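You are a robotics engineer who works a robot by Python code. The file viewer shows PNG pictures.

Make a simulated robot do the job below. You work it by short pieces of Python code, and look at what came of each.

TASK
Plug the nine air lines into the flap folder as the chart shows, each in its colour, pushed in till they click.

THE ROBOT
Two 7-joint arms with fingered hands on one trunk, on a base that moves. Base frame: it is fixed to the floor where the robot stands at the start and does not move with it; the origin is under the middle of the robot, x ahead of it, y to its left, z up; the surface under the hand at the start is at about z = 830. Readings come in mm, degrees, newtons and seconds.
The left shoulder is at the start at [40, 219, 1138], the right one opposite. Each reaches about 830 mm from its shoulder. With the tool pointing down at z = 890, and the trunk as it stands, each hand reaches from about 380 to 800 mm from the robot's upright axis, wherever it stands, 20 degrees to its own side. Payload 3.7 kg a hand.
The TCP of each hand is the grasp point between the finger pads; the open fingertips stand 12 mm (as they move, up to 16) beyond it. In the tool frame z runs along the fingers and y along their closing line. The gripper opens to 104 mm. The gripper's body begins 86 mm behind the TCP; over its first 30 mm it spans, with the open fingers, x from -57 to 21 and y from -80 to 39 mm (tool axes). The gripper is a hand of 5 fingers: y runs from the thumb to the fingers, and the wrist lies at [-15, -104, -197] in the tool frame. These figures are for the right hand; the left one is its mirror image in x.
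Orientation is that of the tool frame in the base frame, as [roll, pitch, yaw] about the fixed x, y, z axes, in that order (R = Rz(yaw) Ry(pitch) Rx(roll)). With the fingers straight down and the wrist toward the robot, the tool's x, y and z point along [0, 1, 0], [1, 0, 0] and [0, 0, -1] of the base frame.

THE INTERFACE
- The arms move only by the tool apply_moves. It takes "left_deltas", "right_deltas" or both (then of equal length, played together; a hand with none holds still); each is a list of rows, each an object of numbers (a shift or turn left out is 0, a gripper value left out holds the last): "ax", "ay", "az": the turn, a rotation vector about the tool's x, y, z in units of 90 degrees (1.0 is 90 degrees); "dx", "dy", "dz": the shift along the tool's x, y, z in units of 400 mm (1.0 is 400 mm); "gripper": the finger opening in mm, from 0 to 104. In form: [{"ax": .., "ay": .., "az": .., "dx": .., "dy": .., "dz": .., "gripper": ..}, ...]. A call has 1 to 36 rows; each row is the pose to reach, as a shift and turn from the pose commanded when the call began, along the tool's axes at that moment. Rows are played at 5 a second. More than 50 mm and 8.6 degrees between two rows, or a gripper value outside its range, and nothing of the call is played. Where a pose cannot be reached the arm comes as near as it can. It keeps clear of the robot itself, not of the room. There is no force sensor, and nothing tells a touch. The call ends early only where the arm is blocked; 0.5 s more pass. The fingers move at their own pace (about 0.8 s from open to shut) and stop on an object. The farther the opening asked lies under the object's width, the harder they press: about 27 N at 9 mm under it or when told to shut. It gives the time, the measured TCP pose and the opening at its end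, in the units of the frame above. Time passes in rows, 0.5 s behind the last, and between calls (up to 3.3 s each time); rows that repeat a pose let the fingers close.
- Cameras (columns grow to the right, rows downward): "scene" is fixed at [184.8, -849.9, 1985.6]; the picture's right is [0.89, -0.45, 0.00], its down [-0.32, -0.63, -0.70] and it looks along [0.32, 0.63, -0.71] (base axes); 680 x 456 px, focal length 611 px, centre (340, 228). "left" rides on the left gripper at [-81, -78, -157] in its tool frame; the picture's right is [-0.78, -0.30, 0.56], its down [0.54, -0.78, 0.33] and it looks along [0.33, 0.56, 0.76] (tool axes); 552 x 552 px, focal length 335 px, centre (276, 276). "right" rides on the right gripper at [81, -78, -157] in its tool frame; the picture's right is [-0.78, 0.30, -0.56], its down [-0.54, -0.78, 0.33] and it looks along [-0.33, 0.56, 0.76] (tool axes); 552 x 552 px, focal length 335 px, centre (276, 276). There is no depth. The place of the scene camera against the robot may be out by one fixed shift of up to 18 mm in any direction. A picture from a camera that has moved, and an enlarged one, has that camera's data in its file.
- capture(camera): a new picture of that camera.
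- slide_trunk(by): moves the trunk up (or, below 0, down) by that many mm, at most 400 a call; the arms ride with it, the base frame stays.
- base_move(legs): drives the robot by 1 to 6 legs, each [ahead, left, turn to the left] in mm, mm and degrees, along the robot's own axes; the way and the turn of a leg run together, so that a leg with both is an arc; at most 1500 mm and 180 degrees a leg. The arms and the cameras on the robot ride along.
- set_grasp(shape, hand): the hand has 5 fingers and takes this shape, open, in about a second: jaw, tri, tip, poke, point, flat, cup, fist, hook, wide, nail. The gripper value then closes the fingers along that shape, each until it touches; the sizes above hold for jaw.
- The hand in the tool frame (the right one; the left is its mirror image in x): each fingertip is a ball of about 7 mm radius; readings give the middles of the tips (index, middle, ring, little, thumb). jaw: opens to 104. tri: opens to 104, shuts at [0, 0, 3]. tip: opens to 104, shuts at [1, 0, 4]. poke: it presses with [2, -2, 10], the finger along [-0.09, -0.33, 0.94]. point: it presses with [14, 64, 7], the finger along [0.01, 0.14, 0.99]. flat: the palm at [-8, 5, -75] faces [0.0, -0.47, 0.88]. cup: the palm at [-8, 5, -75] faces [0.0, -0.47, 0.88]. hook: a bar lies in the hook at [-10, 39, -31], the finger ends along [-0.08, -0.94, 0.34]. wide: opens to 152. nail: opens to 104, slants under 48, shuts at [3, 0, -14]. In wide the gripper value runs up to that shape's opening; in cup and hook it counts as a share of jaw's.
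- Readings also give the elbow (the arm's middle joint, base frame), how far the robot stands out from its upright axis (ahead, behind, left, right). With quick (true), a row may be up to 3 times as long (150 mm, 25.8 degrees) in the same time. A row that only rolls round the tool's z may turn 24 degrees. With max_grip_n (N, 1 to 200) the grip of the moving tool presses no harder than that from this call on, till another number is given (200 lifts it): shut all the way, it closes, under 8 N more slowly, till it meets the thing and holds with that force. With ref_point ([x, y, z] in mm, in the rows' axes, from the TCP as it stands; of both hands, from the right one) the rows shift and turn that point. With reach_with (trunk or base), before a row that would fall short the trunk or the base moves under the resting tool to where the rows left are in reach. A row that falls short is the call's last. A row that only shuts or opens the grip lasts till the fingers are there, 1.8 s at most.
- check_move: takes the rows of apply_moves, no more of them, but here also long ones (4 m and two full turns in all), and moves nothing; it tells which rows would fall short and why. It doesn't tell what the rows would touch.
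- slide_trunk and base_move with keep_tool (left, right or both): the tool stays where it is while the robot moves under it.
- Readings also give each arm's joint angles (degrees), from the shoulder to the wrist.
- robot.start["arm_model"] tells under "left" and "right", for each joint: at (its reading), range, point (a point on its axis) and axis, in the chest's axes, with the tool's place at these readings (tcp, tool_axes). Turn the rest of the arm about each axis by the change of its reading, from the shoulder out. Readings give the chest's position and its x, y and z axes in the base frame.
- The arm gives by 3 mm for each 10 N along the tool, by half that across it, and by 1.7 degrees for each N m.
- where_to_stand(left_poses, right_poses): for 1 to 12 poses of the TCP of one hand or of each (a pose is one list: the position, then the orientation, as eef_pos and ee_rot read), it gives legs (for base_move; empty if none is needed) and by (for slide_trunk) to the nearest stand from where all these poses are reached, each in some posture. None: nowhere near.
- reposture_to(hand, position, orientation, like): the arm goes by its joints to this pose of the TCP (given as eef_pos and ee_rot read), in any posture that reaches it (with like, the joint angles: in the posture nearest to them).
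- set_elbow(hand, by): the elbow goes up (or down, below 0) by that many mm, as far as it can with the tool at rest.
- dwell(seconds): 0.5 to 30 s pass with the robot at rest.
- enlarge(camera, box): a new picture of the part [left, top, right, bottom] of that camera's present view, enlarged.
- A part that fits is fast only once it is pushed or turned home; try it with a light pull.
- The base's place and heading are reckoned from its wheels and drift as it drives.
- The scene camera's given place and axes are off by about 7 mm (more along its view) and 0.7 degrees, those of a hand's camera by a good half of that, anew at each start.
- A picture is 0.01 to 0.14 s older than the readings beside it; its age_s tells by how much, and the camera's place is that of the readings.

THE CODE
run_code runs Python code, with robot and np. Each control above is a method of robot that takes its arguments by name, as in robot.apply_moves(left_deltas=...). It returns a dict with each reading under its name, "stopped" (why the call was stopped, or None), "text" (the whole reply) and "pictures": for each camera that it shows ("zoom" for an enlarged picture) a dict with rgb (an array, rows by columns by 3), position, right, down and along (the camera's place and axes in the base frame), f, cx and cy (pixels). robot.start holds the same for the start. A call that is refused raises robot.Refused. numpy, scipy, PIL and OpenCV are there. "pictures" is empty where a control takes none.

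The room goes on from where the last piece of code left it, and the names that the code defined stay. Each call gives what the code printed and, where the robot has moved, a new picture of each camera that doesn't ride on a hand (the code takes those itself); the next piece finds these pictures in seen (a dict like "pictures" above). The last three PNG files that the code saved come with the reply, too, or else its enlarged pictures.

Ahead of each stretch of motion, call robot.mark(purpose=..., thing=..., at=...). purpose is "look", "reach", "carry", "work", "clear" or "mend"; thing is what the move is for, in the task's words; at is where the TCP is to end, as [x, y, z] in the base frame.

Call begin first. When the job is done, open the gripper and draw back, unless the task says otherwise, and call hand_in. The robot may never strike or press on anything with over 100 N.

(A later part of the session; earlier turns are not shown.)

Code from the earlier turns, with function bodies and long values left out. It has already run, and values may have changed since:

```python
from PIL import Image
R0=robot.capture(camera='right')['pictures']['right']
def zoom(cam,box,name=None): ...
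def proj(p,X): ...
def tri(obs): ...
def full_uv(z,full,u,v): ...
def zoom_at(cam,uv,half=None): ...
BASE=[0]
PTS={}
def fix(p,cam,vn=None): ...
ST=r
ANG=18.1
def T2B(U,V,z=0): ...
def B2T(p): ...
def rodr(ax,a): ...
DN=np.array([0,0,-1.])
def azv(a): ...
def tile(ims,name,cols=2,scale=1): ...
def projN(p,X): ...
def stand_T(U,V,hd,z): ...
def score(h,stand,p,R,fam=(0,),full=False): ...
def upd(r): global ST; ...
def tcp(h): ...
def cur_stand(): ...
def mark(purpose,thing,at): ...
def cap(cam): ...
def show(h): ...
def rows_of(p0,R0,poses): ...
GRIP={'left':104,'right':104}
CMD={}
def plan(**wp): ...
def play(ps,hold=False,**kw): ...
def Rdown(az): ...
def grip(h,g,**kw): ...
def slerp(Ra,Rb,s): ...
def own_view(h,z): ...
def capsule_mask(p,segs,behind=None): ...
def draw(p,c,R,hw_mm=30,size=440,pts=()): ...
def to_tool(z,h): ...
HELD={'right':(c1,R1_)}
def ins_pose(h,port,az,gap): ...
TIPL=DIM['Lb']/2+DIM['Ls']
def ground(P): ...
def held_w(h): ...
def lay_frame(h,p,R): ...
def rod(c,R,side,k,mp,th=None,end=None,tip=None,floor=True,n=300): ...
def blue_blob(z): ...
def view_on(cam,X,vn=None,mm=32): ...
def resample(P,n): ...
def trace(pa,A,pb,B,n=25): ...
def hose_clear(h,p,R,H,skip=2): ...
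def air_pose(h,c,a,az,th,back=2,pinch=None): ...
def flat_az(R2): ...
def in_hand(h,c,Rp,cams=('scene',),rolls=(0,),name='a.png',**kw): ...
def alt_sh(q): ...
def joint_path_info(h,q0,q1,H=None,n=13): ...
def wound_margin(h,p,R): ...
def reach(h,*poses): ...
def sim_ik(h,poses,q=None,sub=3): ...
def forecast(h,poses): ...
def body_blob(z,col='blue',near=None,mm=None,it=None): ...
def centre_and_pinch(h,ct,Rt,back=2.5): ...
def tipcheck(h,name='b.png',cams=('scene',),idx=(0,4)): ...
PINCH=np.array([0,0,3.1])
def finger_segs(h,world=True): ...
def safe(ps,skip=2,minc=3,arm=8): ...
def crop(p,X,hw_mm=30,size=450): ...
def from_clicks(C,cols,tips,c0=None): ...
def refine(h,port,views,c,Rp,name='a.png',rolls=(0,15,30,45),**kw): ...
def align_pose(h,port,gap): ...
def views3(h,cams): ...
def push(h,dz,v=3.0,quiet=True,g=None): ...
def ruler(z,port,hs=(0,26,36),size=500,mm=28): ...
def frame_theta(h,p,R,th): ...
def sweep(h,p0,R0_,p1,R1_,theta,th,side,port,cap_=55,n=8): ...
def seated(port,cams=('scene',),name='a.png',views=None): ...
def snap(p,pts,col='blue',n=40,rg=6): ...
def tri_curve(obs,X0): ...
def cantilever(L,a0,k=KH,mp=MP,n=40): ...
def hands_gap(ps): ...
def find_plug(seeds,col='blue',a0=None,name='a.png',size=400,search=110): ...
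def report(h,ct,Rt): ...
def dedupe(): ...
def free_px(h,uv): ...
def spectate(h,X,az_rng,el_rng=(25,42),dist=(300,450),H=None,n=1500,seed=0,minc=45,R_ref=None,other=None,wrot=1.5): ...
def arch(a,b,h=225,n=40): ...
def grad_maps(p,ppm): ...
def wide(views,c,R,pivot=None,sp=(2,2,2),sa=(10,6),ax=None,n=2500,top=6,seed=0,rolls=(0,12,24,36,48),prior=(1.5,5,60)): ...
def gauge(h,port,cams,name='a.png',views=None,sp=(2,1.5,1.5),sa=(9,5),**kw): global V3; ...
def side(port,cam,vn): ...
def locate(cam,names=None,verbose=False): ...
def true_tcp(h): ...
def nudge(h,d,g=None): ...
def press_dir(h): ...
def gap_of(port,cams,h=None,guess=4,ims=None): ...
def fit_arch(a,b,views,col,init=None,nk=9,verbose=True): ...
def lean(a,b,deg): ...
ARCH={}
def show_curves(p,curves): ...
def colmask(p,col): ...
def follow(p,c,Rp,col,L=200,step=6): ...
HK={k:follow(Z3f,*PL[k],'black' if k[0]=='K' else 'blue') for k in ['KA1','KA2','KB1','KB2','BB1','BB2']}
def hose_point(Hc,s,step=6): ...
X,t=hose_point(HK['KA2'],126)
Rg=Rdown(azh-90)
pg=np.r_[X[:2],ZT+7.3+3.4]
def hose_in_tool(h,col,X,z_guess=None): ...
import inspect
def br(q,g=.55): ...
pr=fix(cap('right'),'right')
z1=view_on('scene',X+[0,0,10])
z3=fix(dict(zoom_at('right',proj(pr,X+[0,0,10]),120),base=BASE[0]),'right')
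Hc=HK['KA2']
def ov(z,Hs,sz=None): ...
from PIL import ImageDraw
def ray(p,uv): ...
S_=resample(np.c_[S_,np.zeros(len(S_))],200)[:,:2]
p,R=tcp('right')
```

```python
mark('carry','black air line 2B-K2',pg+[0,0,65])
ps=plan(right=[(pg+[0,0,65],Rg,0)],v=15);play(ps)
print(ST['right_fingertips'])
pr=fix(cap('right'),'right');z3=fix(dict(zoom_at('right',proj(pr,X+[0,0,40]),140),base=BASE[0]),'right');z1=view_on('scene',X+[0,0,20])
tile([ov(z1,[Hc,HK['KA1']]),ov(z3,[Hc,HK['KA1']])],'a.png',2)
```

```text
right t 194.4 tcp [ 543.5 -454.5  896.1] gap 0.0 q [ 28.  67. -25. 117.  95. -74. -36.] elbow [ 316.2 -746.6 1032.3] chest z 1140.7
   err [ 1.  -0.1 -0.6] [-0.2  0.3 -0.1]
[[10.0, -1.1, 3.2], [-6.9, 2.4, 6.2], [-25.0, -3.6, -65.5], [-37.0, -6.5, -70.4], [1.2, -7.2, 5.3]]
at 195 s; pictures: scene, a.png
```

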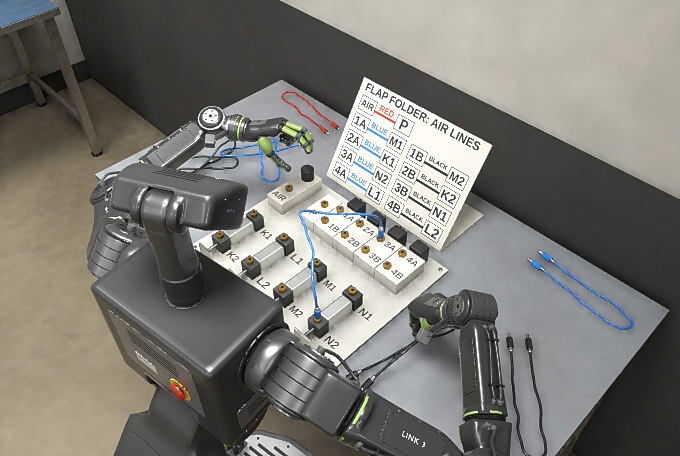

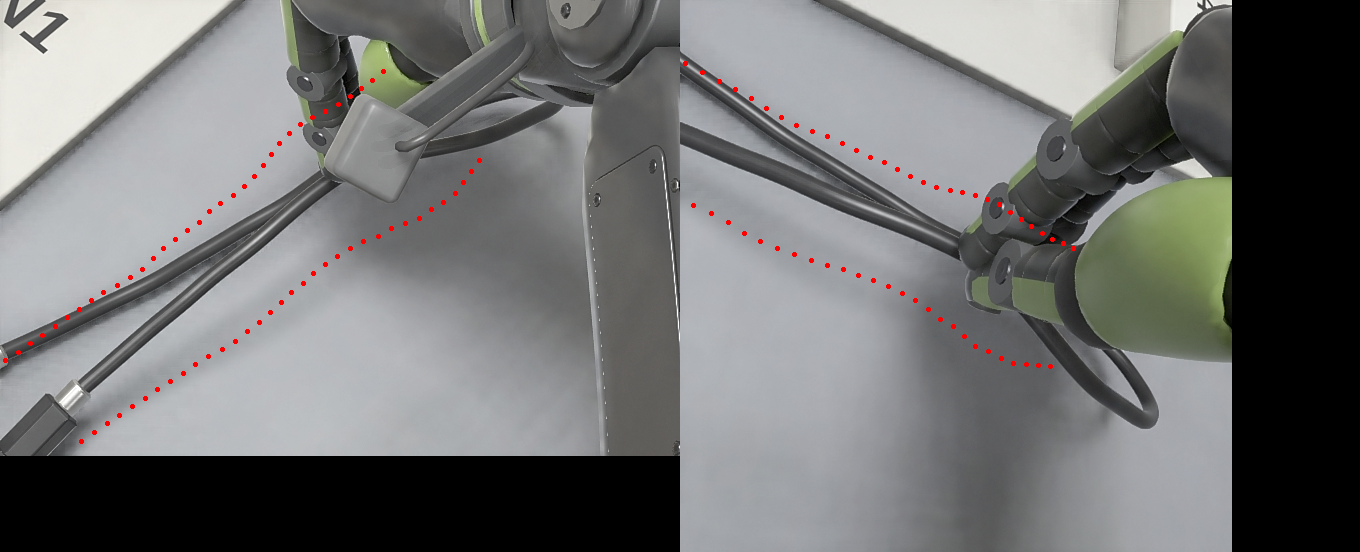

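```python
stn=stand_T(*cur_stand())
def Rhold(h,yaz,tilt): 
    R=Rdown(yaz);return R@rodr(np.array([1.,0,0]),np.radians(-tilt))   # fingers tilt toward +y
print(B2T(Rhold('right',80,40)[:,2]))
for P in [(520,-340,1340),(520,-340,1380),(540,-300,1400),(560,-250,1400),(580,-160,1400),(600,-150,1250),(560,-60,1200)]:
    print(P,{(ya,t):int(score('right',stn,T2B(*P),Rhold('right',ya,t))) for ya in (40,60,80,100) for t in (20,40,60)})
for P in [(555,-335,1010),(555,-335,1050),(590,-260,1060),(649,-115,910),(426,103,910),(510,10,1070)]:
    print(P,{az:int(score('left',stn,*air_pose('left',T2B(*P),DN,az,30,3))) for az in (-170,-150,-135,-120,-105,-90,-75,-60,-45,-30)})
```

```text
[ 0.1  0.6 -0.8]
(520, -340, 1340) {(40, 20): 18, (40, 40): 21, (40, 60): 6, (60, 20): 20, (60, 40): 29, (60, 60): 16, (80, 20): 26, (80, 40): 41, (80, 60): 30, (100, 20): 19, (100, 40): 28, (100, 60): 36}
(520, -340, 1380) {(40, 20): 14, (40, 40): 26, (40, 60): 13, (60, 20): 16, (60, 40): 37, (60, 60): 23, (80, 20): 13, (80, 40): 41, (80, 60): 36, (100, 20): 11, (100, 40): 26, (100, 60): 35}
(540, -300, 1400) {(40, 20): 14, (40, 40): 24, (40, 60): 19, (60, 20): 19, (60, 40): 43, (60, 60): 28, (80, 20): 21, (80, 40): 40, (80, 60): 41, (100, 20): 17, (100, 40): 30, (100, 60): 41}
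(560, -250, 1400) {(40, 20): 31, (40, 40): 27, (40, 60): 23, (60, 20): 36, (60, 40): 40, (60, 60): 31, (80, 20): 31, (80, 40): 46, (80, 60): 44, (100, 20): 19, (100, 40): 31, (100, 60): 42}
(580, -160, 1400) {(40, 20): 32, (40, 40): 43, (40, 60): 32, (60, 20): 36, (60, 40): 48, (60, 60): 38, (80, 20): 27, (80, 40): 45, (80, 60): 51, (100, 20): 0, (100, 40): 31, (100, 60): 39}
(600, -150, 1250) {(40, 20): 45, (40, 40): 28, (40, 60): 17, (60, 20): 50, (60, 40): 34, (60, 60): 24, (80, 20): 48, (80, 40): 47, (80, 60): 38, (100, 20): 37, (100, 40): 43, (100, 60): 40}
(560, -60, 1200) {(40, 20): 31, (40, 40): 30, (40, 60): 21, (60, 20): 38, (60, 40): 32, (60, 60): 23, (80, 20): 39, (80, 40): 42, (80, 60): 35, (100, 20): 33, (100, 40): 39, (100, 60): 38}
(555, -335, 1010) {-170: 15, -150: 36, -135: 41, -120: 39, -105: 32, -90: 28, -75: 27, -60: 10, -45: -9, -30: -28}
(555, -335, 1050) {-170: 14, -150: 36, -135: 40, -120: 41, -105: 33, -90: 29, -75: 28, -60: 12, -45: -8, -30: -27}
(590, -260, 1060) {-170: 27, -150: 42, -135: 47, -120: 44, -105: 36, -90: 30, -75: 27, -60: 27, -45: 22, -30: 10}
(649, -115, 910) {-170: 2, -150: 31, -135: 47, -120: 59, -105: 48, -90: 39, -75: 33, -60: 29, -45: 29, -30: 19}
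(426, 103, 910) {-170: 25, -150: 32, -135: 36, -120: 34, -105: 26, -90: 18, -75: 10, -60: 2, -45: -99, -30: -99}
(510, 10, 1070) {-170: 17, -150: 27, -135: 33, -120: 37, -105: 28, -90: 19, -75: 12, -60: 5, -45: 2, -30: 1}
at 195 s; pictures: none, as the robot has not moved
```

```python
PH=T2B(545,-285,1395);RH=Rhold('right',88,40)
Bx=T2B(595,-285,1065);pL,RL=air_pose('left',Bx,DN,-125,32,3);pre=pL-azv(-125+ANG)*115+[0,0,15]
ps=plan(right=[(T2B(505,-445,990),Rhold('right',82,6),0,26),(T2B(480,-420,1160),Rhold('right',85,22),0,26),(T2B(510,-365,1310),Rhold('right',87,35),0,24),(PH,RH,0,18)],left=[(pre,RL,34)])
print(safe(ps,skip=5),hands_gap(ps),[hose_clear('left',a,b,ARCH['3A'],0) for a,b,_ in ps['left'][::4]])
```

```text
right 27 rows {'table': 88, 'board': 116, 'chart': 283, 'wall': 460, 'plugs': 191} arm 152 q [101.  32. -30.  82. 116. -81.  -9.] elbow [ 487. -592. 1211.] margin 19 max j2 75
left 27 rows {'table': 217, 'board': 165, 'chart': 211, 'wall': 338, 'plugs': 169} arm 153 q [ 88.  25. -67.  73. 106. -70.  15.] elbow [ 417.  122. 1142.] margin 28 max j2 54
True 166 [(144, 1), (124, 1), (105, 1), (91, 1), (82, 1), (82, 1), (93, 1)]
at 195 s; pictures: scene
```

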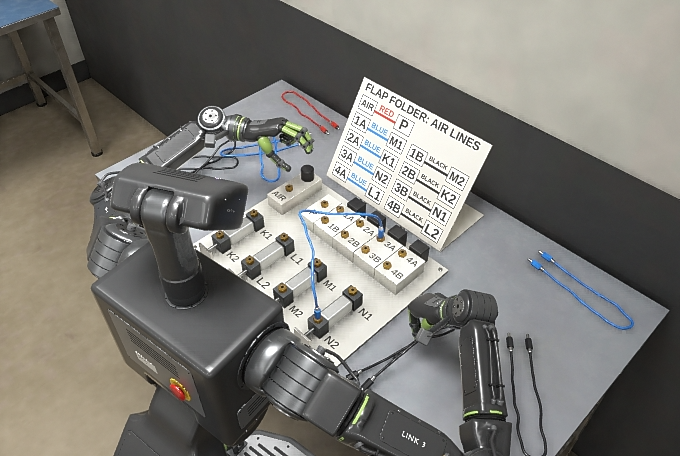

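```python
zo=own_view('right',zoom_at('right',proj(own_view('right',R0),np.array([5,0,6.])),46))
im=br(zo,.5);d=ImageDraw.Draw(im);T=np.array(ST['right_fingertips'])
for i,c in ((0,'red'),(1,'yellow'),(4,'cyan')):
    u,v=proj(zo,T[i]);r=7*zo['f']/((T[i]-zo['position'])@zo['along']);d.ellipse([u-r,v-r,u+r,v+r],outline=c)
for zz,c in ((0,'white'),(6,'orange'),(12,'magenta')):
    P=np.array([[x,-2.5,zz] for x in np.arange(0,40,2.)])
    for u,v in projN(zo,P): d.ellipse([u-2,v-2,u+2,v+2],fill=c)
im.resize((900,900)).save('a.png')
```

```text
at 195 s; pictures: a.png
```

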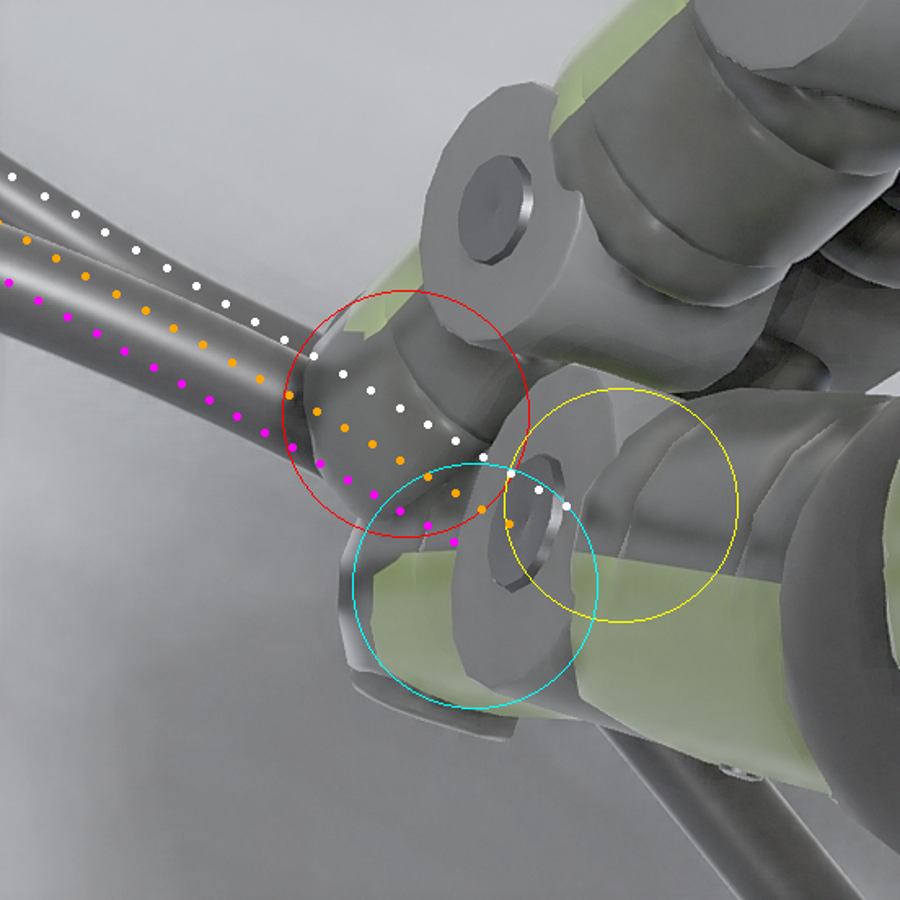

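```python
mark('carry','black air line 2B-K2',PH)
play(ps)
print(ST['right_fingertips'])
tile([br(cap('left'),.8),br(cap('right'),.8)],'a.png',2)
```

```text
right t 201.0 tcp [ 543.8 -284.7 1395.1] gap 0.0 q [102.  33. -30.  82. 117. -80.  -8.] elbow [ 484.7 -594.7 1213.4] chest z 1140.3
   err [-1.2  0.3  0.1] [ 0.2 -0.  -0.1]
left t 201.0 tcp [ 662.7 -188.7 1087. ] gap 34.9 q [ 89.  25. -67.  74. 106. -70.  15.] elbow [ 414.8  124.7 1144.2] chest z 1140.3
   err [0.8 0.8 1.4] [-0.1 -0.2 -0.3]
[[8.5, -1.6, 2.9], [-6.9, 2.4, 6.2], [-25.0, -3.6, -65.5], [-37.0, -6.5, -70.4], [-0.7, -3.1, 4.5]]
at 202 s; pictures: scene, a.png
```

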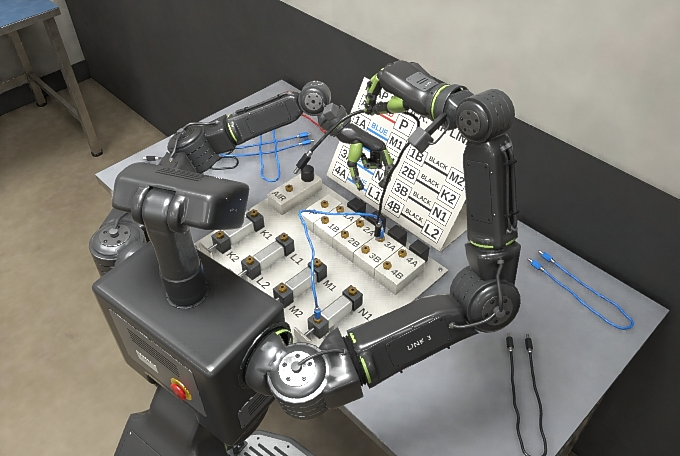

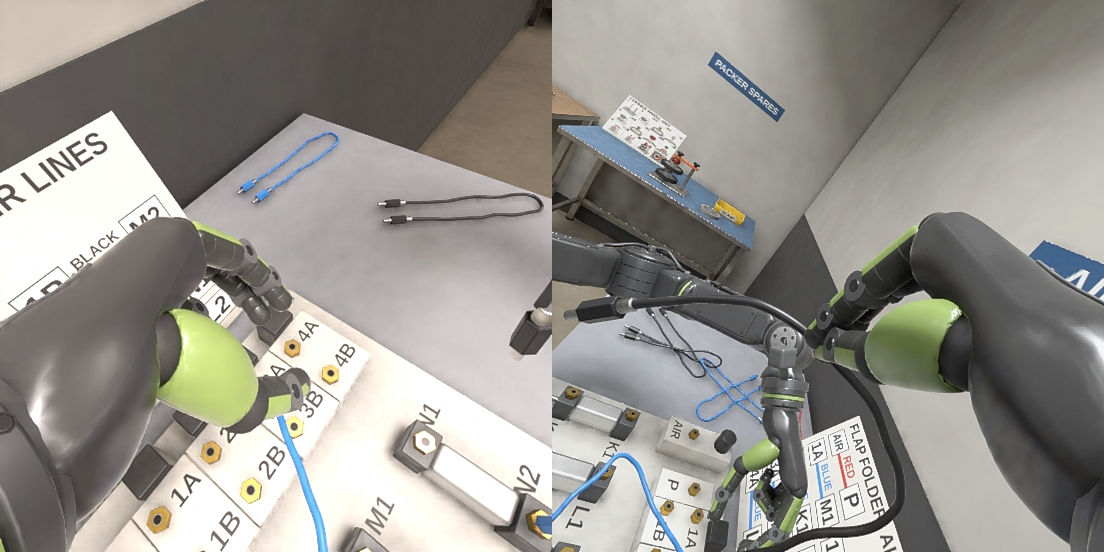

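```python
print(ST['right_fingertips']);l=cap('left');r_=cap('right');zs=zoom('scene',[290,90,470,260])
tile([br(l,.8),br(r_,.8),br(zs,.7)],'a.png',3)
```

```text
[[8.5, -1.6, 2.9], [-6.9, 2.4, 6.2], [-25.0, -3.6, -65.5], [-37.0, -6.5, -70.4], [-0.7, -3.1, 4.5]]
at 206 s; pictures: none, as the robot has not moved
```

```python
_tile=tile
def tile(ims,name='a.png',n=2):
    ims=[i if isinstance(i,Image.Image) else Image.fromarray(np.asarray(i['rgb'] if isinstance(i,dict) else i)) for i in ims];rows=[ims[i:i+n] for i in range(0,len(ims),n)]
    W=max(sum(i.width for i in r) for r in rows);H=sum(max(i.height for i in r) for r in rows);o=Image.new('RGB',(W,H));y=0
    for r in rows:
        x=0
        for i in r: o.paste(i,(x,y));x+=i.width
        y+=max(i.height for i in r)
    if W>1600: o=o.resize((1600,int(H*1600/W)),Image.LANCZOS)
    o.save(name)
l=cap('left');r_=cap('right');zs=zoom('scene',[290,90,470,260])
tile([br(l,.8),br(r_,.8),br(zs,.7)],'a.png',3)
```

```text
at 210 s; pictures: a.png
```

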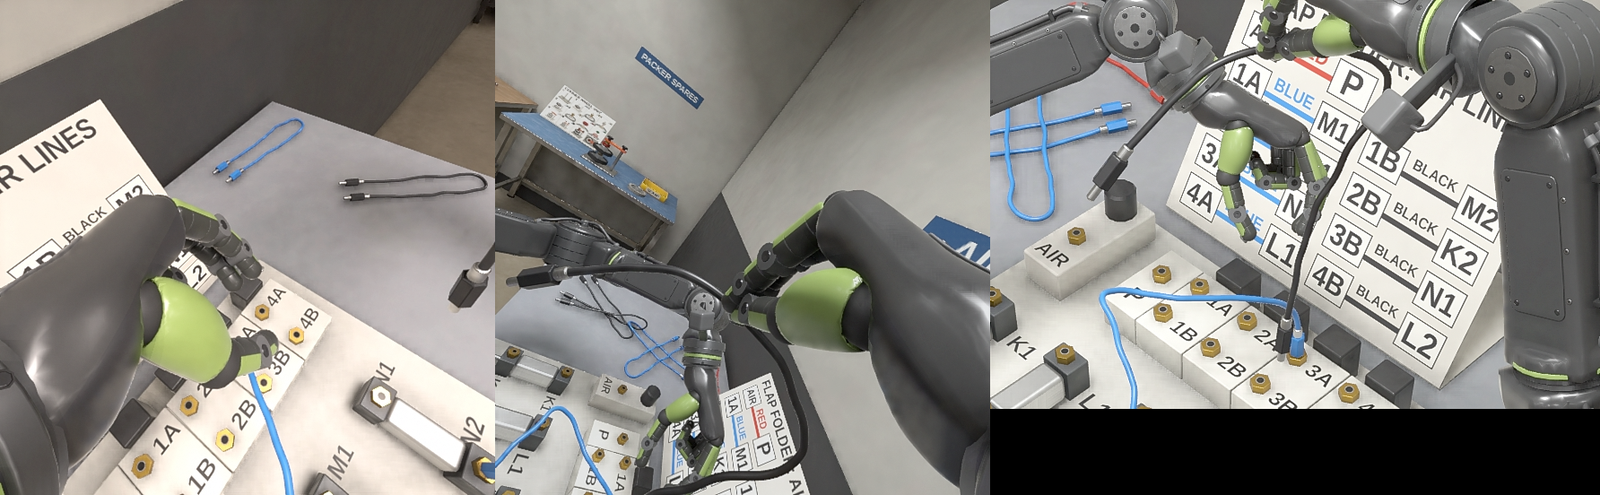

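```python
full=cap('scene');uv=full_uv(zs,full,(1285-990)*680/610,333*680/610);print(uv)
cB,RB=find_plug({'left':(522,323),'scene':tuple(uv)},'black',search=60)
```

```text
[375.8 228.4]
Traceback (most recent call last):
  File "code130", line 2, in <module>
    cB,RB=find_plug({'left':(522,323),'scene':tuple(uv)},'black',search=60)
          ~~~~~~~~~^^^^^^^^^^^^^^^^^^^^^^^^^^^^^^^^^^^^^^^^^^^^^^^^^^^^^^^^
  File "code92", line 7, in find_plug
    X,e=tri(obs);vs=[view_on(c,X,vn[c]) for c in seeds];a0=DN if a0 is None else a0
        ~~~^^^^^
  File "code4", line 16, in tri
    o,d=ray(p,u,v);M=np.eye(3)-np.outer(d,d);A+=M;b+=M@o;rs.append((o,M))
        ~~~^^^^^^^
TypeError: ray() takes 2 positional arguments but 3 were given
at 212 s; pictures: 1122_zoom.png, 1124_zoom.png, 1126_zoom.png
```

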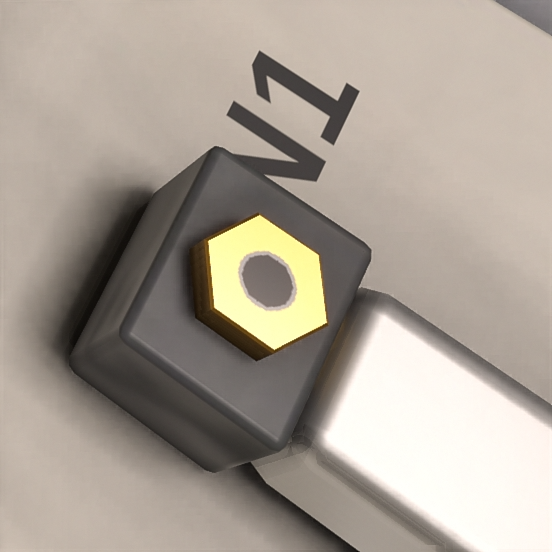

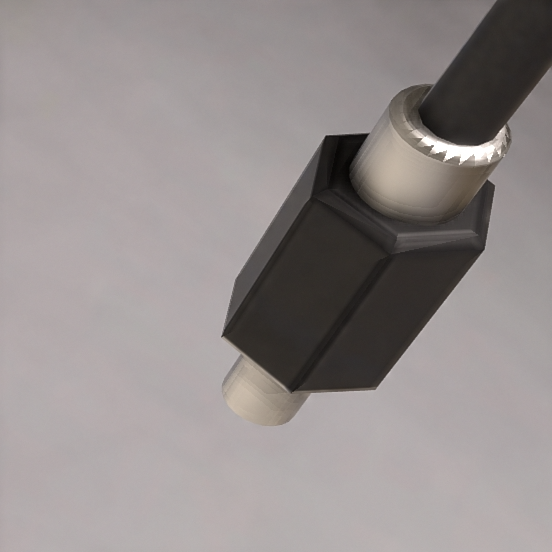

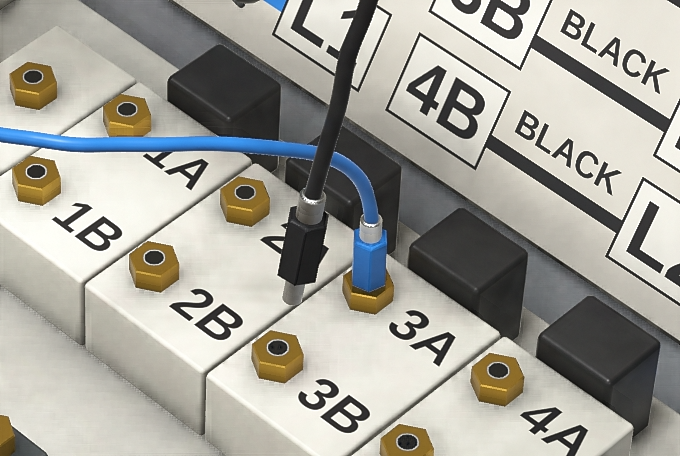

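```python
def ray(p,u,v=None):
    if v is None: u,v=u
    d=np.array(p['along'])+np.array(p['right'])*(u-p['cx'])/p['f']+np.array(p['down'])*(v-p['cy'])/p['f'];return np.array(p['position'],float),d/np.linalg.norm(d)
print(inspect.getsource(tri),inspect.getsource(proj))
cB,RB=find_plug({'left':(518,320),'scene':(370,231)},'black',search=90)
```

```text
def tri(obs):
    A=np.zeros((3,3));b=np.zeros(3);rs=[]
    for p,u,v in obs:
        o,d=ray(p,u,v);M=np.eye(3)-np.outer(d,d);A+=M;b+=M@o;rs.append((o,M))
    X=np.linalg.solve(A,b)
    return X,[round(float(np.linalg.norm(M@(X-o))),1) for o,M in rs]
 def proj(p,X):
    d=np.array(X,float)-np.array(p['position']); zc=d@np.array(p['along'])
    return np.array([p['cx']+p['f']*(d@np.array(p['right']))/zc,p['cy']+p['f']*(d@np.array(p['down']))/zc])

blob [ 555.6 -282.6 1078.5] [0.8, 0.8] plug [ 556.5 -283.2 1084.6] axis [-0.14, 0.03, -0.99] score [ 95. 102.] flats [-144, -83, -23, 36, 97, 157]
at 212 s; pictures: a.png
```

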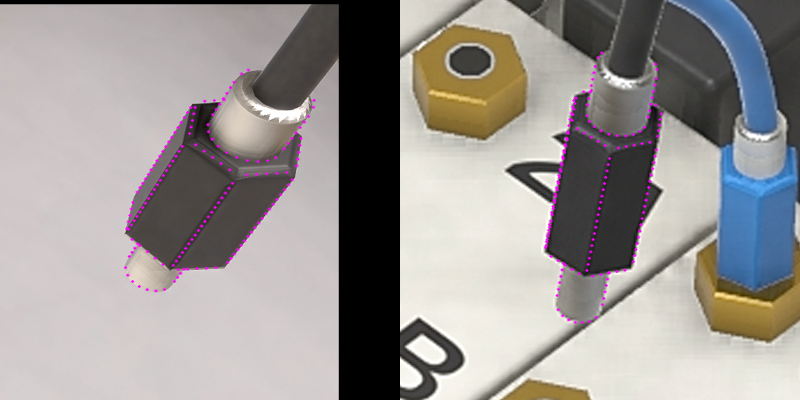

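```python
def go_plug(h,c,Rp,az,thing,th=32,back=3,op=34,H=None,via=None,do=True,other=None):
    a=Rp[:,0];p,R=air_pose(h,c,a,az,th,back);t=azv(az+ANG);t=t-a*(a@t);t/=np.linalg.norm(t)
    wps=(via or [])+[(p-t*42-a*6,R,op,30),(p,R,op,14)];ps=plan(**{h:wps,**(other or {})})
    ok=safe(ps);print('hands',hands_gap(ps),{k:min(hose_clear(h,q,r,A,0)[0] for q,r,_ in ps[h]) for k,A in {**ARCH,**(H or {})}.items()})
    if ok and do: mark('reach',thing,p);play(ps)
    return p,R,ps
XA,e=tri([(fix(cap('scene'),'scene'),304,161),(fix(cap('right'),'right'),48,309)]);print('A',B2T(XA),e)
p,R,ps=go_plug('left',cB,RB,-114,'lower plug of the black line 2B-K2',H={'A':np.array([XA])})
ct,Rt=in_hand('left',cB,RB);report('left',ct,Rt)
```

```text
A [ 431.  -234.7 1313.2] [1.2, 1.2]
left 9 rows {'table': 268, 'board': 210, 'chart': 217, 'wall': 344, 'plugs': 170} arm 208 q [ 95.  25. -74. 101.  95. -65.  60.] elbow [ 418.  119. 1173.] margin 43 max j2 29
hands 80 {'3A': 98, 'A': 56}
left t 213.6 tcp [ 557.5 -283.5 1090.6] gap 34.9 q [ 96.  24. -74. 101.  95. -65.  61.] elbow [ 415.2  120.  1173.6] chest z 1138.5
   err [-0.5 -1.7  0.5] [0.3 0.3 0.1]
in hand [5.  3.9 4.1] theta 31.8 ay 3.4 | pinch is back 3.7 off-axis -3.7 side 3.9 score [91. 27.] off [[-0.0, 0.0, -0.0], [0.4, -1.0, 0.0]]
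    {'index': [-6.2, 11.3, 20.4], 'middle': [3.4, -3.9, 20.6], 'thumb': [-5.5, 2.9, -29.3]}
at 215 s; pictures: scene, a.png
```

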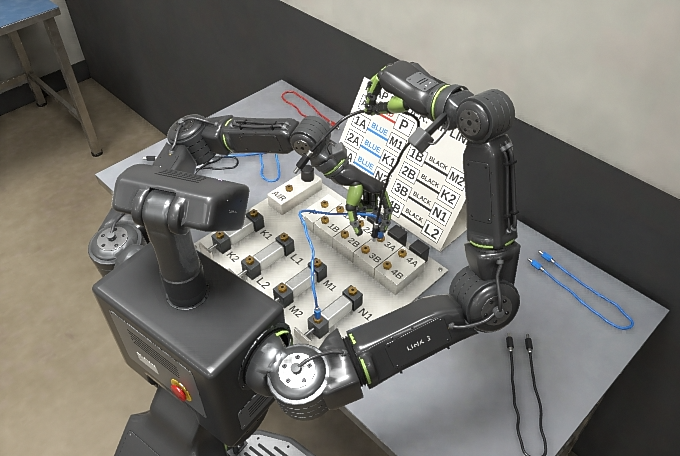

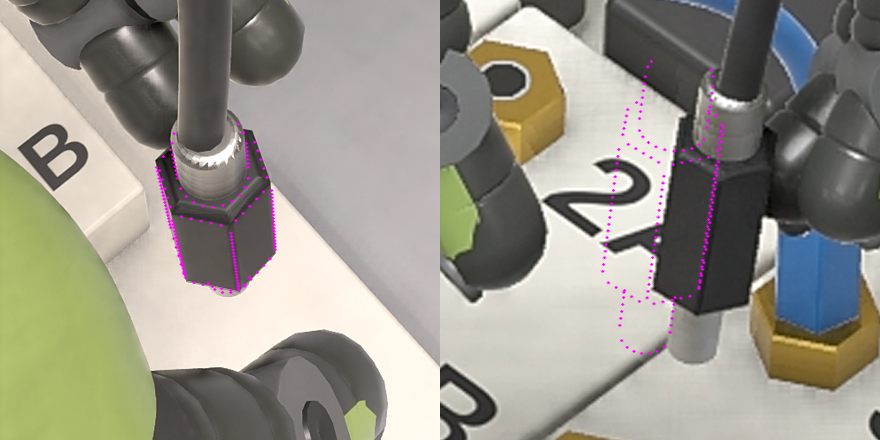

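```python
def in_hand2(h,c,Rp,cams=('scene',),name='a.png',sp=(3,5,5),sa=(4,4),**kw):
    """wide search of a plug near hand h, in that hand's tool frame"""
    p,R=tcp(h);ct,Rt=R.T@(c-p),R.T@Rp;zo=own_view(h,zoom_at(h,proj(own_view(h,R0),ct),60));zo['slack']=.15;zo['mask']=capsule_mask(zo,finger_segs(h,False),ct);vs=[zo]
    for cam in cams:
        z=to_tool(view_on(cam,c),h);z['slack']=1.3;z['mask']=capsule_mask(z,finger_segs(h,False),ct);vs.append(z)
    fs=wide(vs,ct,Rt,sp=sp,sa=sa,**{**dict(rolls=(0,-10,10),n=3600),**kw});f=fs[0];ct,Rt=f[:2];a=Rt[:,0];n=np.cross(a,[0,1,0]);n/=np.linalg.norm(n);d=ct-PINCH
    print('in hand',ct,'theta',round(np.degrees(np.arctan2(-a[0]*(1 if h=='right' else -1),a[2])),1),'ay',round(np.degrees(a[1]),1),'| pinch is back',round(d@a,1),'off-axis',round(d@n,1),'side',round(d[1],1),'score',np.round(f[2]),'off',f[3].round(1).tolist());report(h,ct,Rt)
    tile([draw(z,ct+o,Rt) for z,o in zip(vs,f[3])],name,len(vs));return ct,Rt
import time;t0=time.time()
ct,Rt=in_hand2('left',cB,RB);print(time.time()-t0);p,R=tcp('left');print(B2T(p+R@ct),B2T(R@Rt[:,0]).round(2));show('right')
```

```text
in hand [4.  2.9 5.3] theta 31.9 ay 1.0 | pinch is back 4.0 off-axis -2.2 side 2.9 score [100. 107.] off [[-0.0, 0.0, -0.0], [0.1, -0.1, -0.1]]
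    {'index': [-7.6, 9.8, 21.4], 'middle': [2.1, -5.4, 21.6], 'thumb': [-4.8, 1.3, -28.3]}
10.226070404052734
[ 559.4 -283.9 1083.6] [-0.1  0.  -1. ]
right t 213.6 tcp [ 543.8 -285.2 1395. ] gap 0.0 q [102.  33. -31.  82. 117. -80.  -9.] elbow [ 481.3 -592.6 1214.5] chest z 1138.5
at 217 s; pictures: a.png
```

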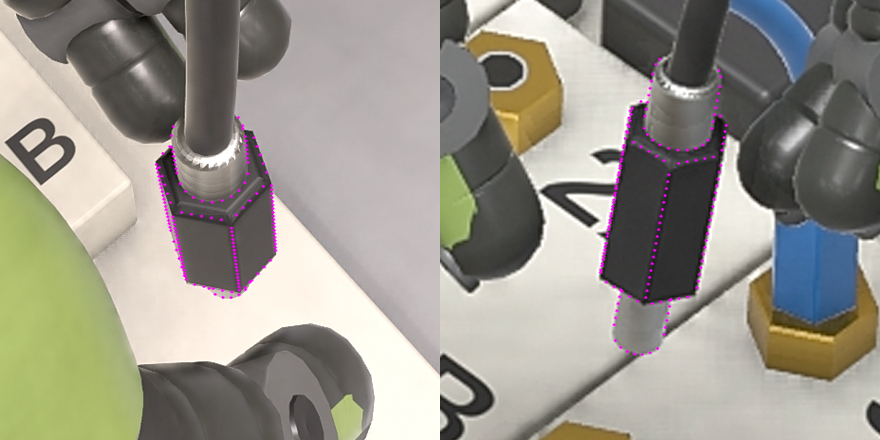

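```python
def centre_close(h,ct,Rt,back=3.5,f=7.5):
    p,R=tcp(h);a=Rt[:,0];T=np.array(ST[h+'_fingertips']);pin=np.array([(T[0,0]+T[1,0])/2,0,PINCH[2]]);pin[0]=0;d=ct-pin-a*back;q=p+R@d
    rows=rows_of(p,R,[(q,R,GRIP[h]),(q,R,0)]) if np.linalg.norm(d)>.8 else [dict(gripper=0)]
    upd(robot.apply_moves(**{h+'_deltas':rows},max_grip_n=f));GRIP[h]=0;CMD.pop(h,None);show(h);print(ST[h+'_fingertips'][0],ST[h+'_fingertips'][1],ST[h+'_fingertips'][4]);return p+R@ct,R@Rt
c,Rp=centre_close('left',ct,Rt)
ct,Rt=in_hand2('left',c,Rp,sp=(2,2,2),sa=(8,5),ax=np.array([0,1.,0]),rolls=(0,-15,15,30))
```

```text
left t 219.1 tcp [ 561.3 -280.9 1089.1] gap 9.3 q [ 96.  24. -74. 100.  95. -65.  60.] elbow [ 417.2  121.1 1175.5] chest z 1138.5
[-9.6, 9.1, 2.9] [8.5, 8.6, 4.1] [0.0, -15.1, 3.5]
in hand [ 0.2 -1.6  7.2] theta 27.8 ay -1.3 | pinch is back 3.7 off-axis 1.8 side -1.6 score [58. 67.] off [[0.0, -0.0, -0.0], [-0.2, 0.3, 0.5]]
    {'index': [-8.6, 6.6, 10.7], 'middle': [0.9, -8.8, 10.2], 'thumb': [-3.0, -1.6, -13.5]}
at 219 s; pictures: scene, a.png
```

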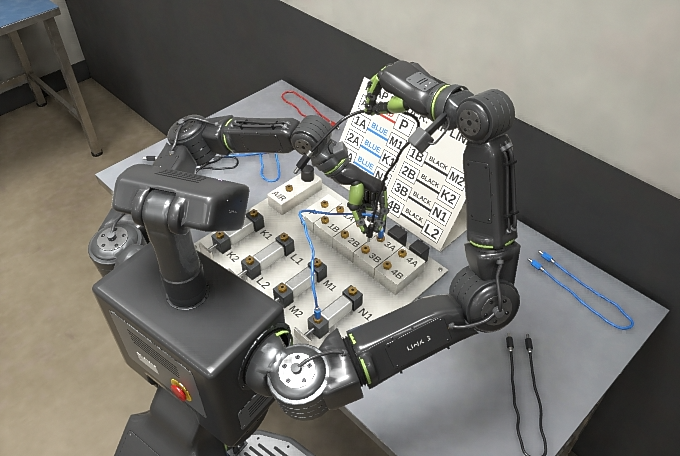

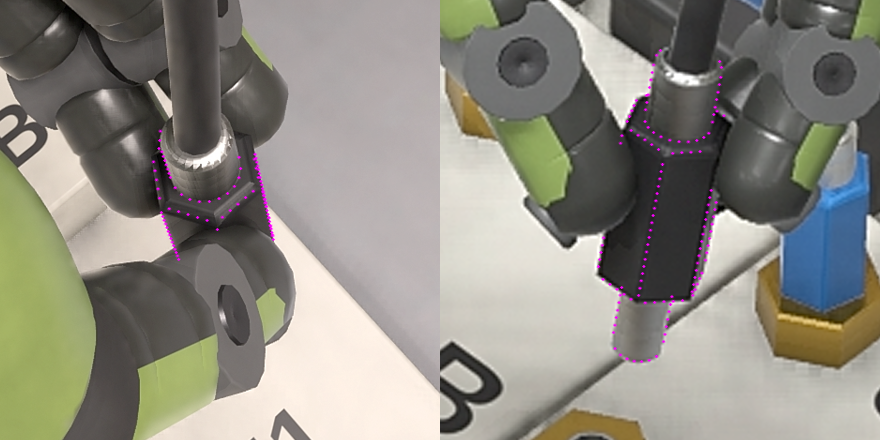

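```python
HELD['left']=(ct,Rt)
cw,Rw=held_w('left');pr_,Rr_=tcp('right');print('rel',B2T(pr_-cw))
def sees(h,p,R,X):
    v=own_view(h,R0);uv=proj(v,R.T@(X-p));return uv.round(),round(float(np.linalg.norm(R.T@(X-p)-v['position']))),free_px(h,uv) if 0<uv[0]<552 and 0<uv[1]<552 else False
for az in (-114,-130,-145):
  pI,RI=ins_pose('left','2B',az,10)
  for ya,tl,off in ((88,25,(-16,-2)),(70,25,(-16,-10)),(60,25,(-30,-10)),(60,15,(-30,-20)),(70,15,(-30,-30))):
    q=PTS['2B']+T2B(*off,0)+[0,0,325];Rq=Rhold('right',ya,tl)
    print(az,ya,tl,off,'score',int(score('left',stn,pI,RI)),int(score('right',stn,q,Rq)),'gap',hands_gap({'left':[(pI,RI)],'right':[(q,Rq)]}),'arch',hose_clear('left',pI,RI,ARCH['3A'],0),'A',hose_clear('left',pI,RI,np.array([q+Rq@Rr_.T@(XA-pr_)]),0),sees('right',q,Rq,PTS['2B']+[0,0,15]))
```

```text
rel [-13.7  -1.7 311.7]
-114 88 25 (-16, -2) score 56 41 gap 84 arch (35, 3) A (27, 19) (array([ 98., 514.]), 451, np.True_)
-114 70 25 (-16, -10) score 56 49 gap 87 arch (35, 3) A (11, 19) (array([ 99., 499.]), 454, np.True_)
-114 60 25 (-30, -10) score 56 47 gap 80 arch (35, 3) A (18, 19) (array([112., 493.]), 459, np.True_)
-114 60 15 (-30, -20) score 56 46 gap 85 arch (35, 3) A (20, 19) (array([134., 432.]), 474, np.True_)
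-114 70 15 (-30, -30) score 56 47 gap 89 arch (35, 3) A (36, 19) (array([137., 427.]), 476, np.True_)
-130 88 25 (-16, -2) score 50 41 gap 84 arch (22, 3) A (49, 19) (array([ 98., 514.]), 451, np.True_)
-130 70 25 (-16, -10) score 50 49 gap 90 arch (22, 3) A (26, 19) (array([ 99., 499.]), 454, np.True_)
-130 60 25 (-30, -10) score 50 47 gap 86 arch (22, 3) A (27, 19) (array([112., 493.]), 459, np.True_)
-130 60 15 (-30, -20) score 50 46 gap 90 arch (22, 3) A (38, 19) (array([134., 432.]), 474, np.True_)
-130 70 15 (-30, -30) score 50 47 gap 95 arch (22, 3) A (58, 19) (array([137., 427.]), 476, np.True_)
-145 88 25 (-16, -2) score 38 41 gap 85 arch (10, 3) A (71, 19) (array([ 98., 514.]), 451, np.True_)
-145 70 25 (-16, -10) score 38 49 gap 91 arch (10, 3) A (48, 19) (array([ 99., 499.]), 454, np.True_)
-145 60 25 (-30, -10) score 38 47 gap 89 arch (10, 3) A (46, 19) (array([112., 493.]), 459, np.True_)
-145 60 15 (-30, -20) score 38 46 gap 94 arch (10, 3) A (60, 19) (array([134., 432.]), 474, np.True_)
-145 70 15 (-30, -30) score 38 47 gap 100 arch (10, 3) A (81, 19) (array([137., 427.]), 476, np.True_)
at 219 s; pictures: none, as the robot has not moved
```

```python
def arch_gaps(ps,H=None):
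    out={}
    for h,p in ps.items():
        for k,A in {**ARCH,**(H or {})}.items():
            m=min(hose_clear(h,q,r,A,0) for q,r,_ in p)
            if m[0]<40: out[h[0]+':'+k]=m
    return out
def plug_gaps(h,ps):
    c,Rp=HELD[h];P=np.array([q+r@(c+Rp[:,0]*s) for q,r,_ in ps[h] for s in (0,TIPL)]);return {k:int(np.linalg.norm(P[:,None]-A[None],axis=2).min()) for k,A in ARCH.items()}
pI,RI=ins_pose('left','2B',-125,10);q=PTS['2B']+T2B(-28,-25,0)+[0,0,325];Rq=Rhold('right',70,18)
pl,Rl=tcp('left');Rm=slerp(Rl,RI,.6)
ps=plan(left=[(pI+T2B(-25,-25,0)+[0,0,150],Rm,0,28),(pI+[0,0,60],RI,0,24),(pI,RI,0,16)],right=[(q+T2B(-20,-15,0)+[0,0,170],slerp(Rr_,Rq,.55),0,28),(q+[0,0,72],slerp(Rr_,Rq,.85),0,24),(q,Rq,0,16)])
ok=safe(ps);print(hands_gap(ps),arch_gaps(ps),plug_gaps('left',ps),[round(float(np.linalg.norm(a[0]-b[0]))) for a,b in zip(ps['left'],ps['right'])])
```

```text
left 17 rows {'table': 111, 'board': 58, 'chart': 140, 'wall': 344, 'plugs': 50} arm 134 q [ 72.  36. -70.  78. 104. -61.  -4.] elbow [ 374.  169. 1065.] margin 44 max j2 35
right 17 rows {'table': 384, 'board': 331, 'chart': 330, 'wall': 393, 'plugs': 296} arm 309 q [ 98.  21. -58.  85.  90. -71.   6.] elbow [ 511. -523. 1191.] margin 34 max j2 31
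80 {'l:3A': (26, 3)} {'3A': 38} [306, 306, 305, 304, 303, 301, 298, 288, 281, 280, 283, 285, 284, 284, 284, 284, 285]
at 219 s; pictures: scene
```

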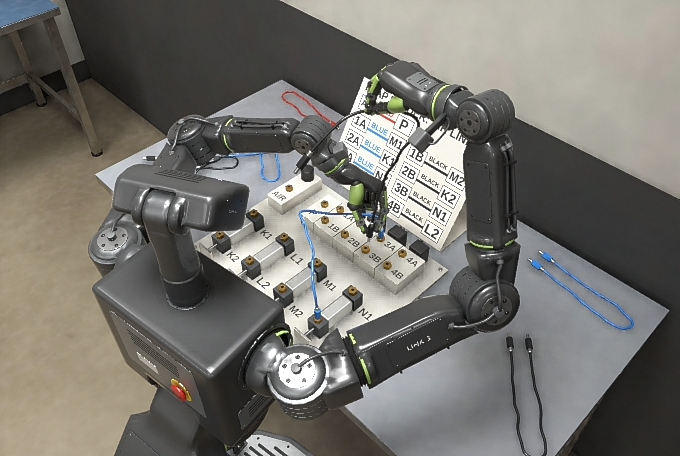

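```python
grip('left',0,max_grip_n=20)
mark('carry','lower plug of the black line to port 2B',pI)
play(ps);print(ST['left_fingertips'],ST['right_fingertips'])
```

```text
left t 220.1 tcp [ 561.2 -281.  1089.1] gap 5.5 q [ 96.  24. -74. 100.  95. -65.  60.] elbow [ 417.2  118.1 1175.4] chest z 1138.5
   tips [-10.5, 7.5, 4.3] [-0.8, -9.6, 1.8]
left t 224.9 tcp [ 655.9 -114.7  925.3] gap 0.0 q [ 72.  36. -70.  79. 104. -60.  -3.] elbow [ 374.   171.3 1068.2] chest z 1138.9
   err [-0.1 -0.7 -0.9] [-0.3 -0.   0.2]
right t 224.9 tcp [ 624.5 -141.4 1209.2] gap 0.0 q [ 97.  21. -56.  86.  90. -72.   6.] elbow [ 510.9 -524.4 1188.9] chest z 1138.9
   err [-0.3 -0.8  1.5] [0.3 0.1 0.4]
[[-8.7, 6.1, 5.7], [10.5, -3.5, -0.2], [25.2, -4.4, -66.1], [37.0, -5.0, -70.9], [-0.9, 0.5, -0.3]] [[8.4, 2.2, 3.7], [-9.4, 2.5, 2.7], [-25.7, -5.7, -62.6], [-36.9, -6.7, -68.1], [-0.1, -2.4, 1.4]]
at 225 s; pictures: scene
```

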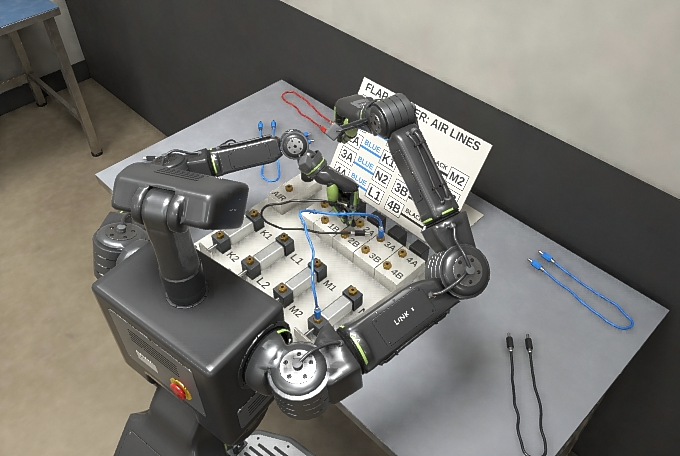

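```python
tip,Rp=gauge('left','2B',['left','scene','right'])
```

```text
tip-port (U,V,z) [5.84, 1.26, 12.96] tilt [16.8 13.6] score [14. 10. 30.] in hand [-4.8 -0.5  7.8] theta 49.6 ay 3.8
   others [([5.9, 0.5, 12.0], 52), ([11.9, 2.4, 13.2], 47), ([11.8, 2.8, 13.0], 46)]
at 235 s; pictures: a.png
```

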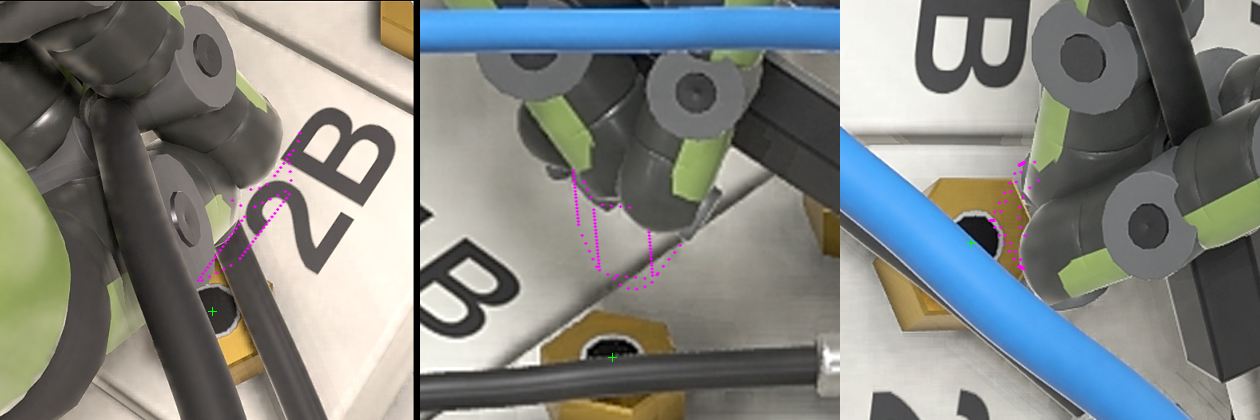

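```python
l=cap('left');r_=cap('right');zs=zoom('scene',[250,150,400,250]);zr=zoom('right',[20,300,270,550])
tile([br(l,.7),br(r_,.8),br(zs,.7),br(zr,.7)],'a.png',2)
```

```text
at 238 s; pictures: a.png
```

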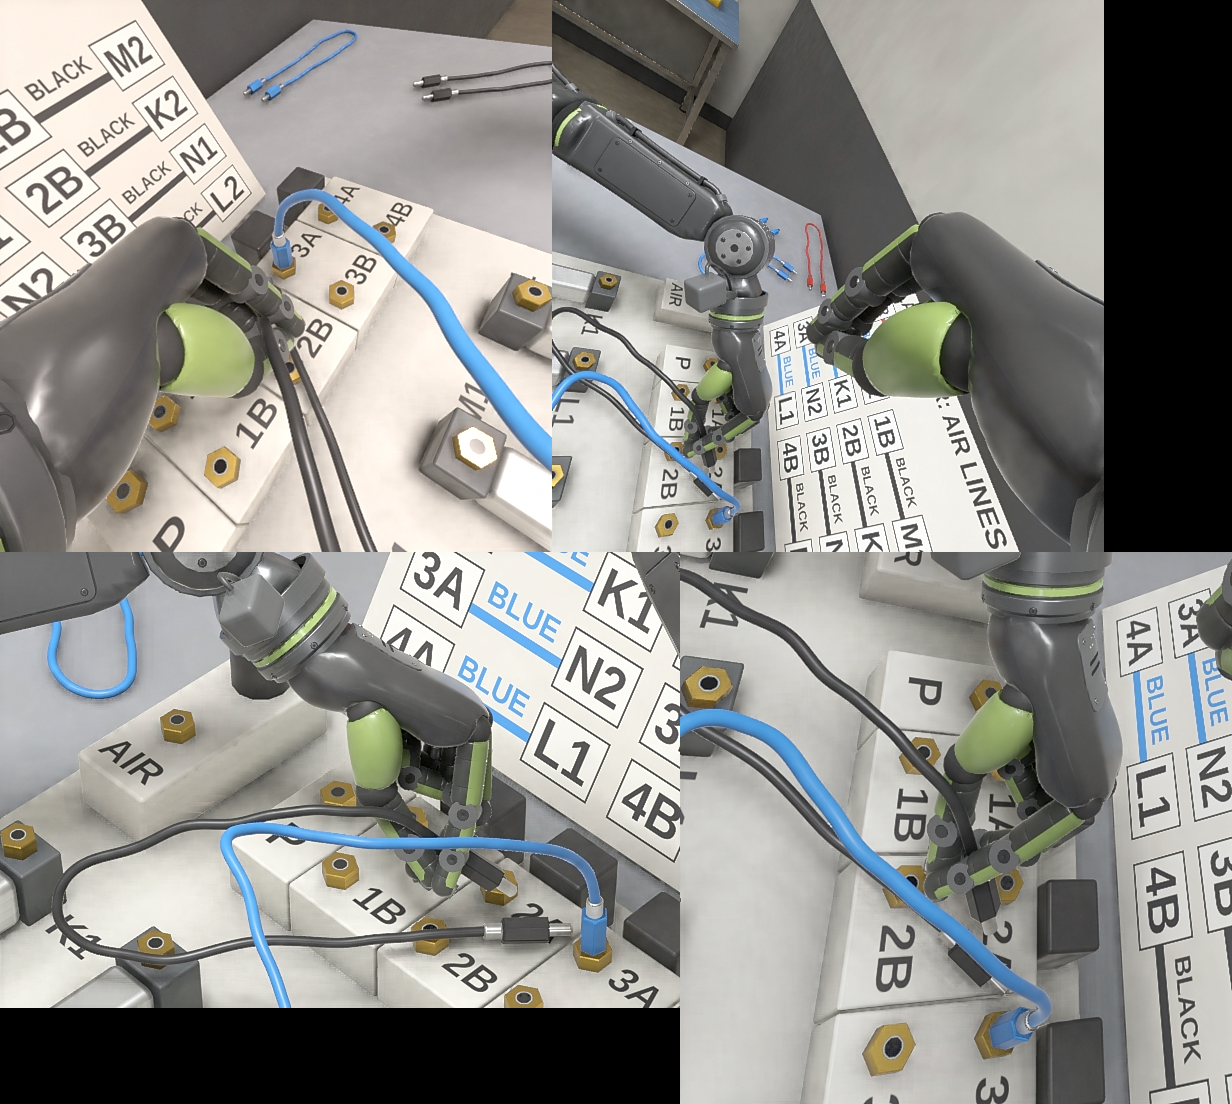

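```python
p,R=tcp('left');Xq=p+[0,0,12];z1=view_on('scene',Xq);z2=view_on('right',Xq,locate('right'),mm=50);z3=zoom('left',[220,270,340,390])
tile([br(z1,.6),br(z2,.6),br(z3,.55)],'a.png',3)
```

```text
at 244 s; pictures: a.png
```

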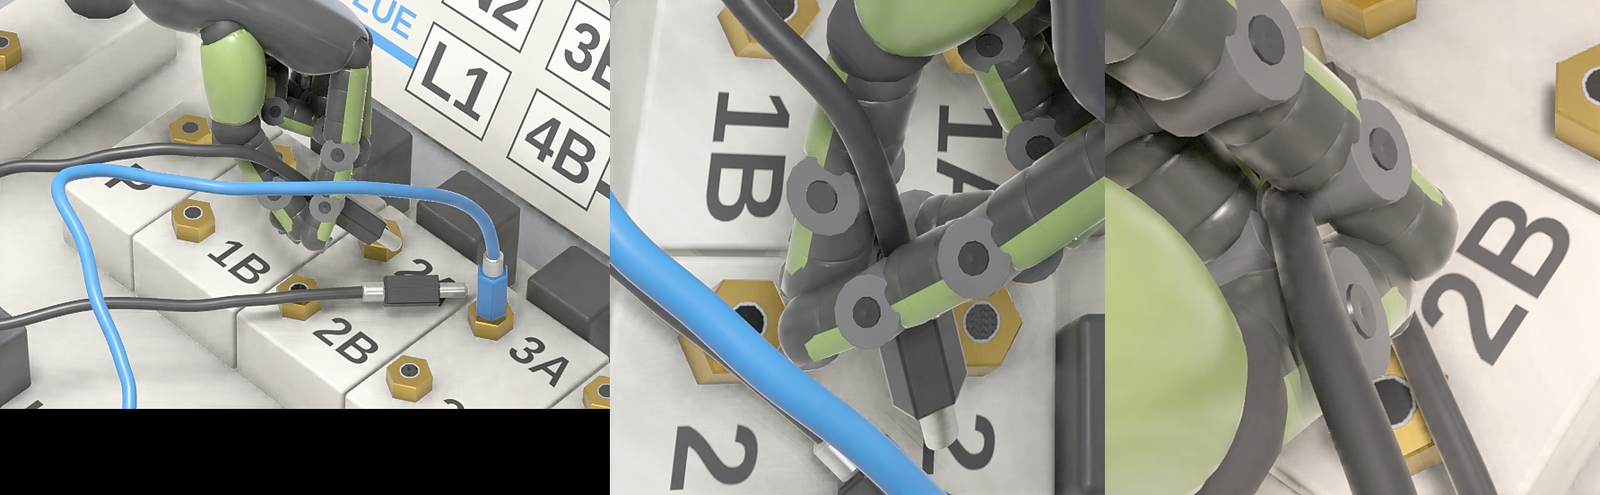

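```python
k1=680/610;k2=552/495
Xt,e=tri([(z1,396*k1,246*k1),(z2,(940-610)*k2,440*k2)]);print('tip',B2T(Xt),e)
```

```text
tip [ 687.  -145.4  909.2] [0.2, 0.2]
at 244 s; pictures: none, as the robot has not moved
```

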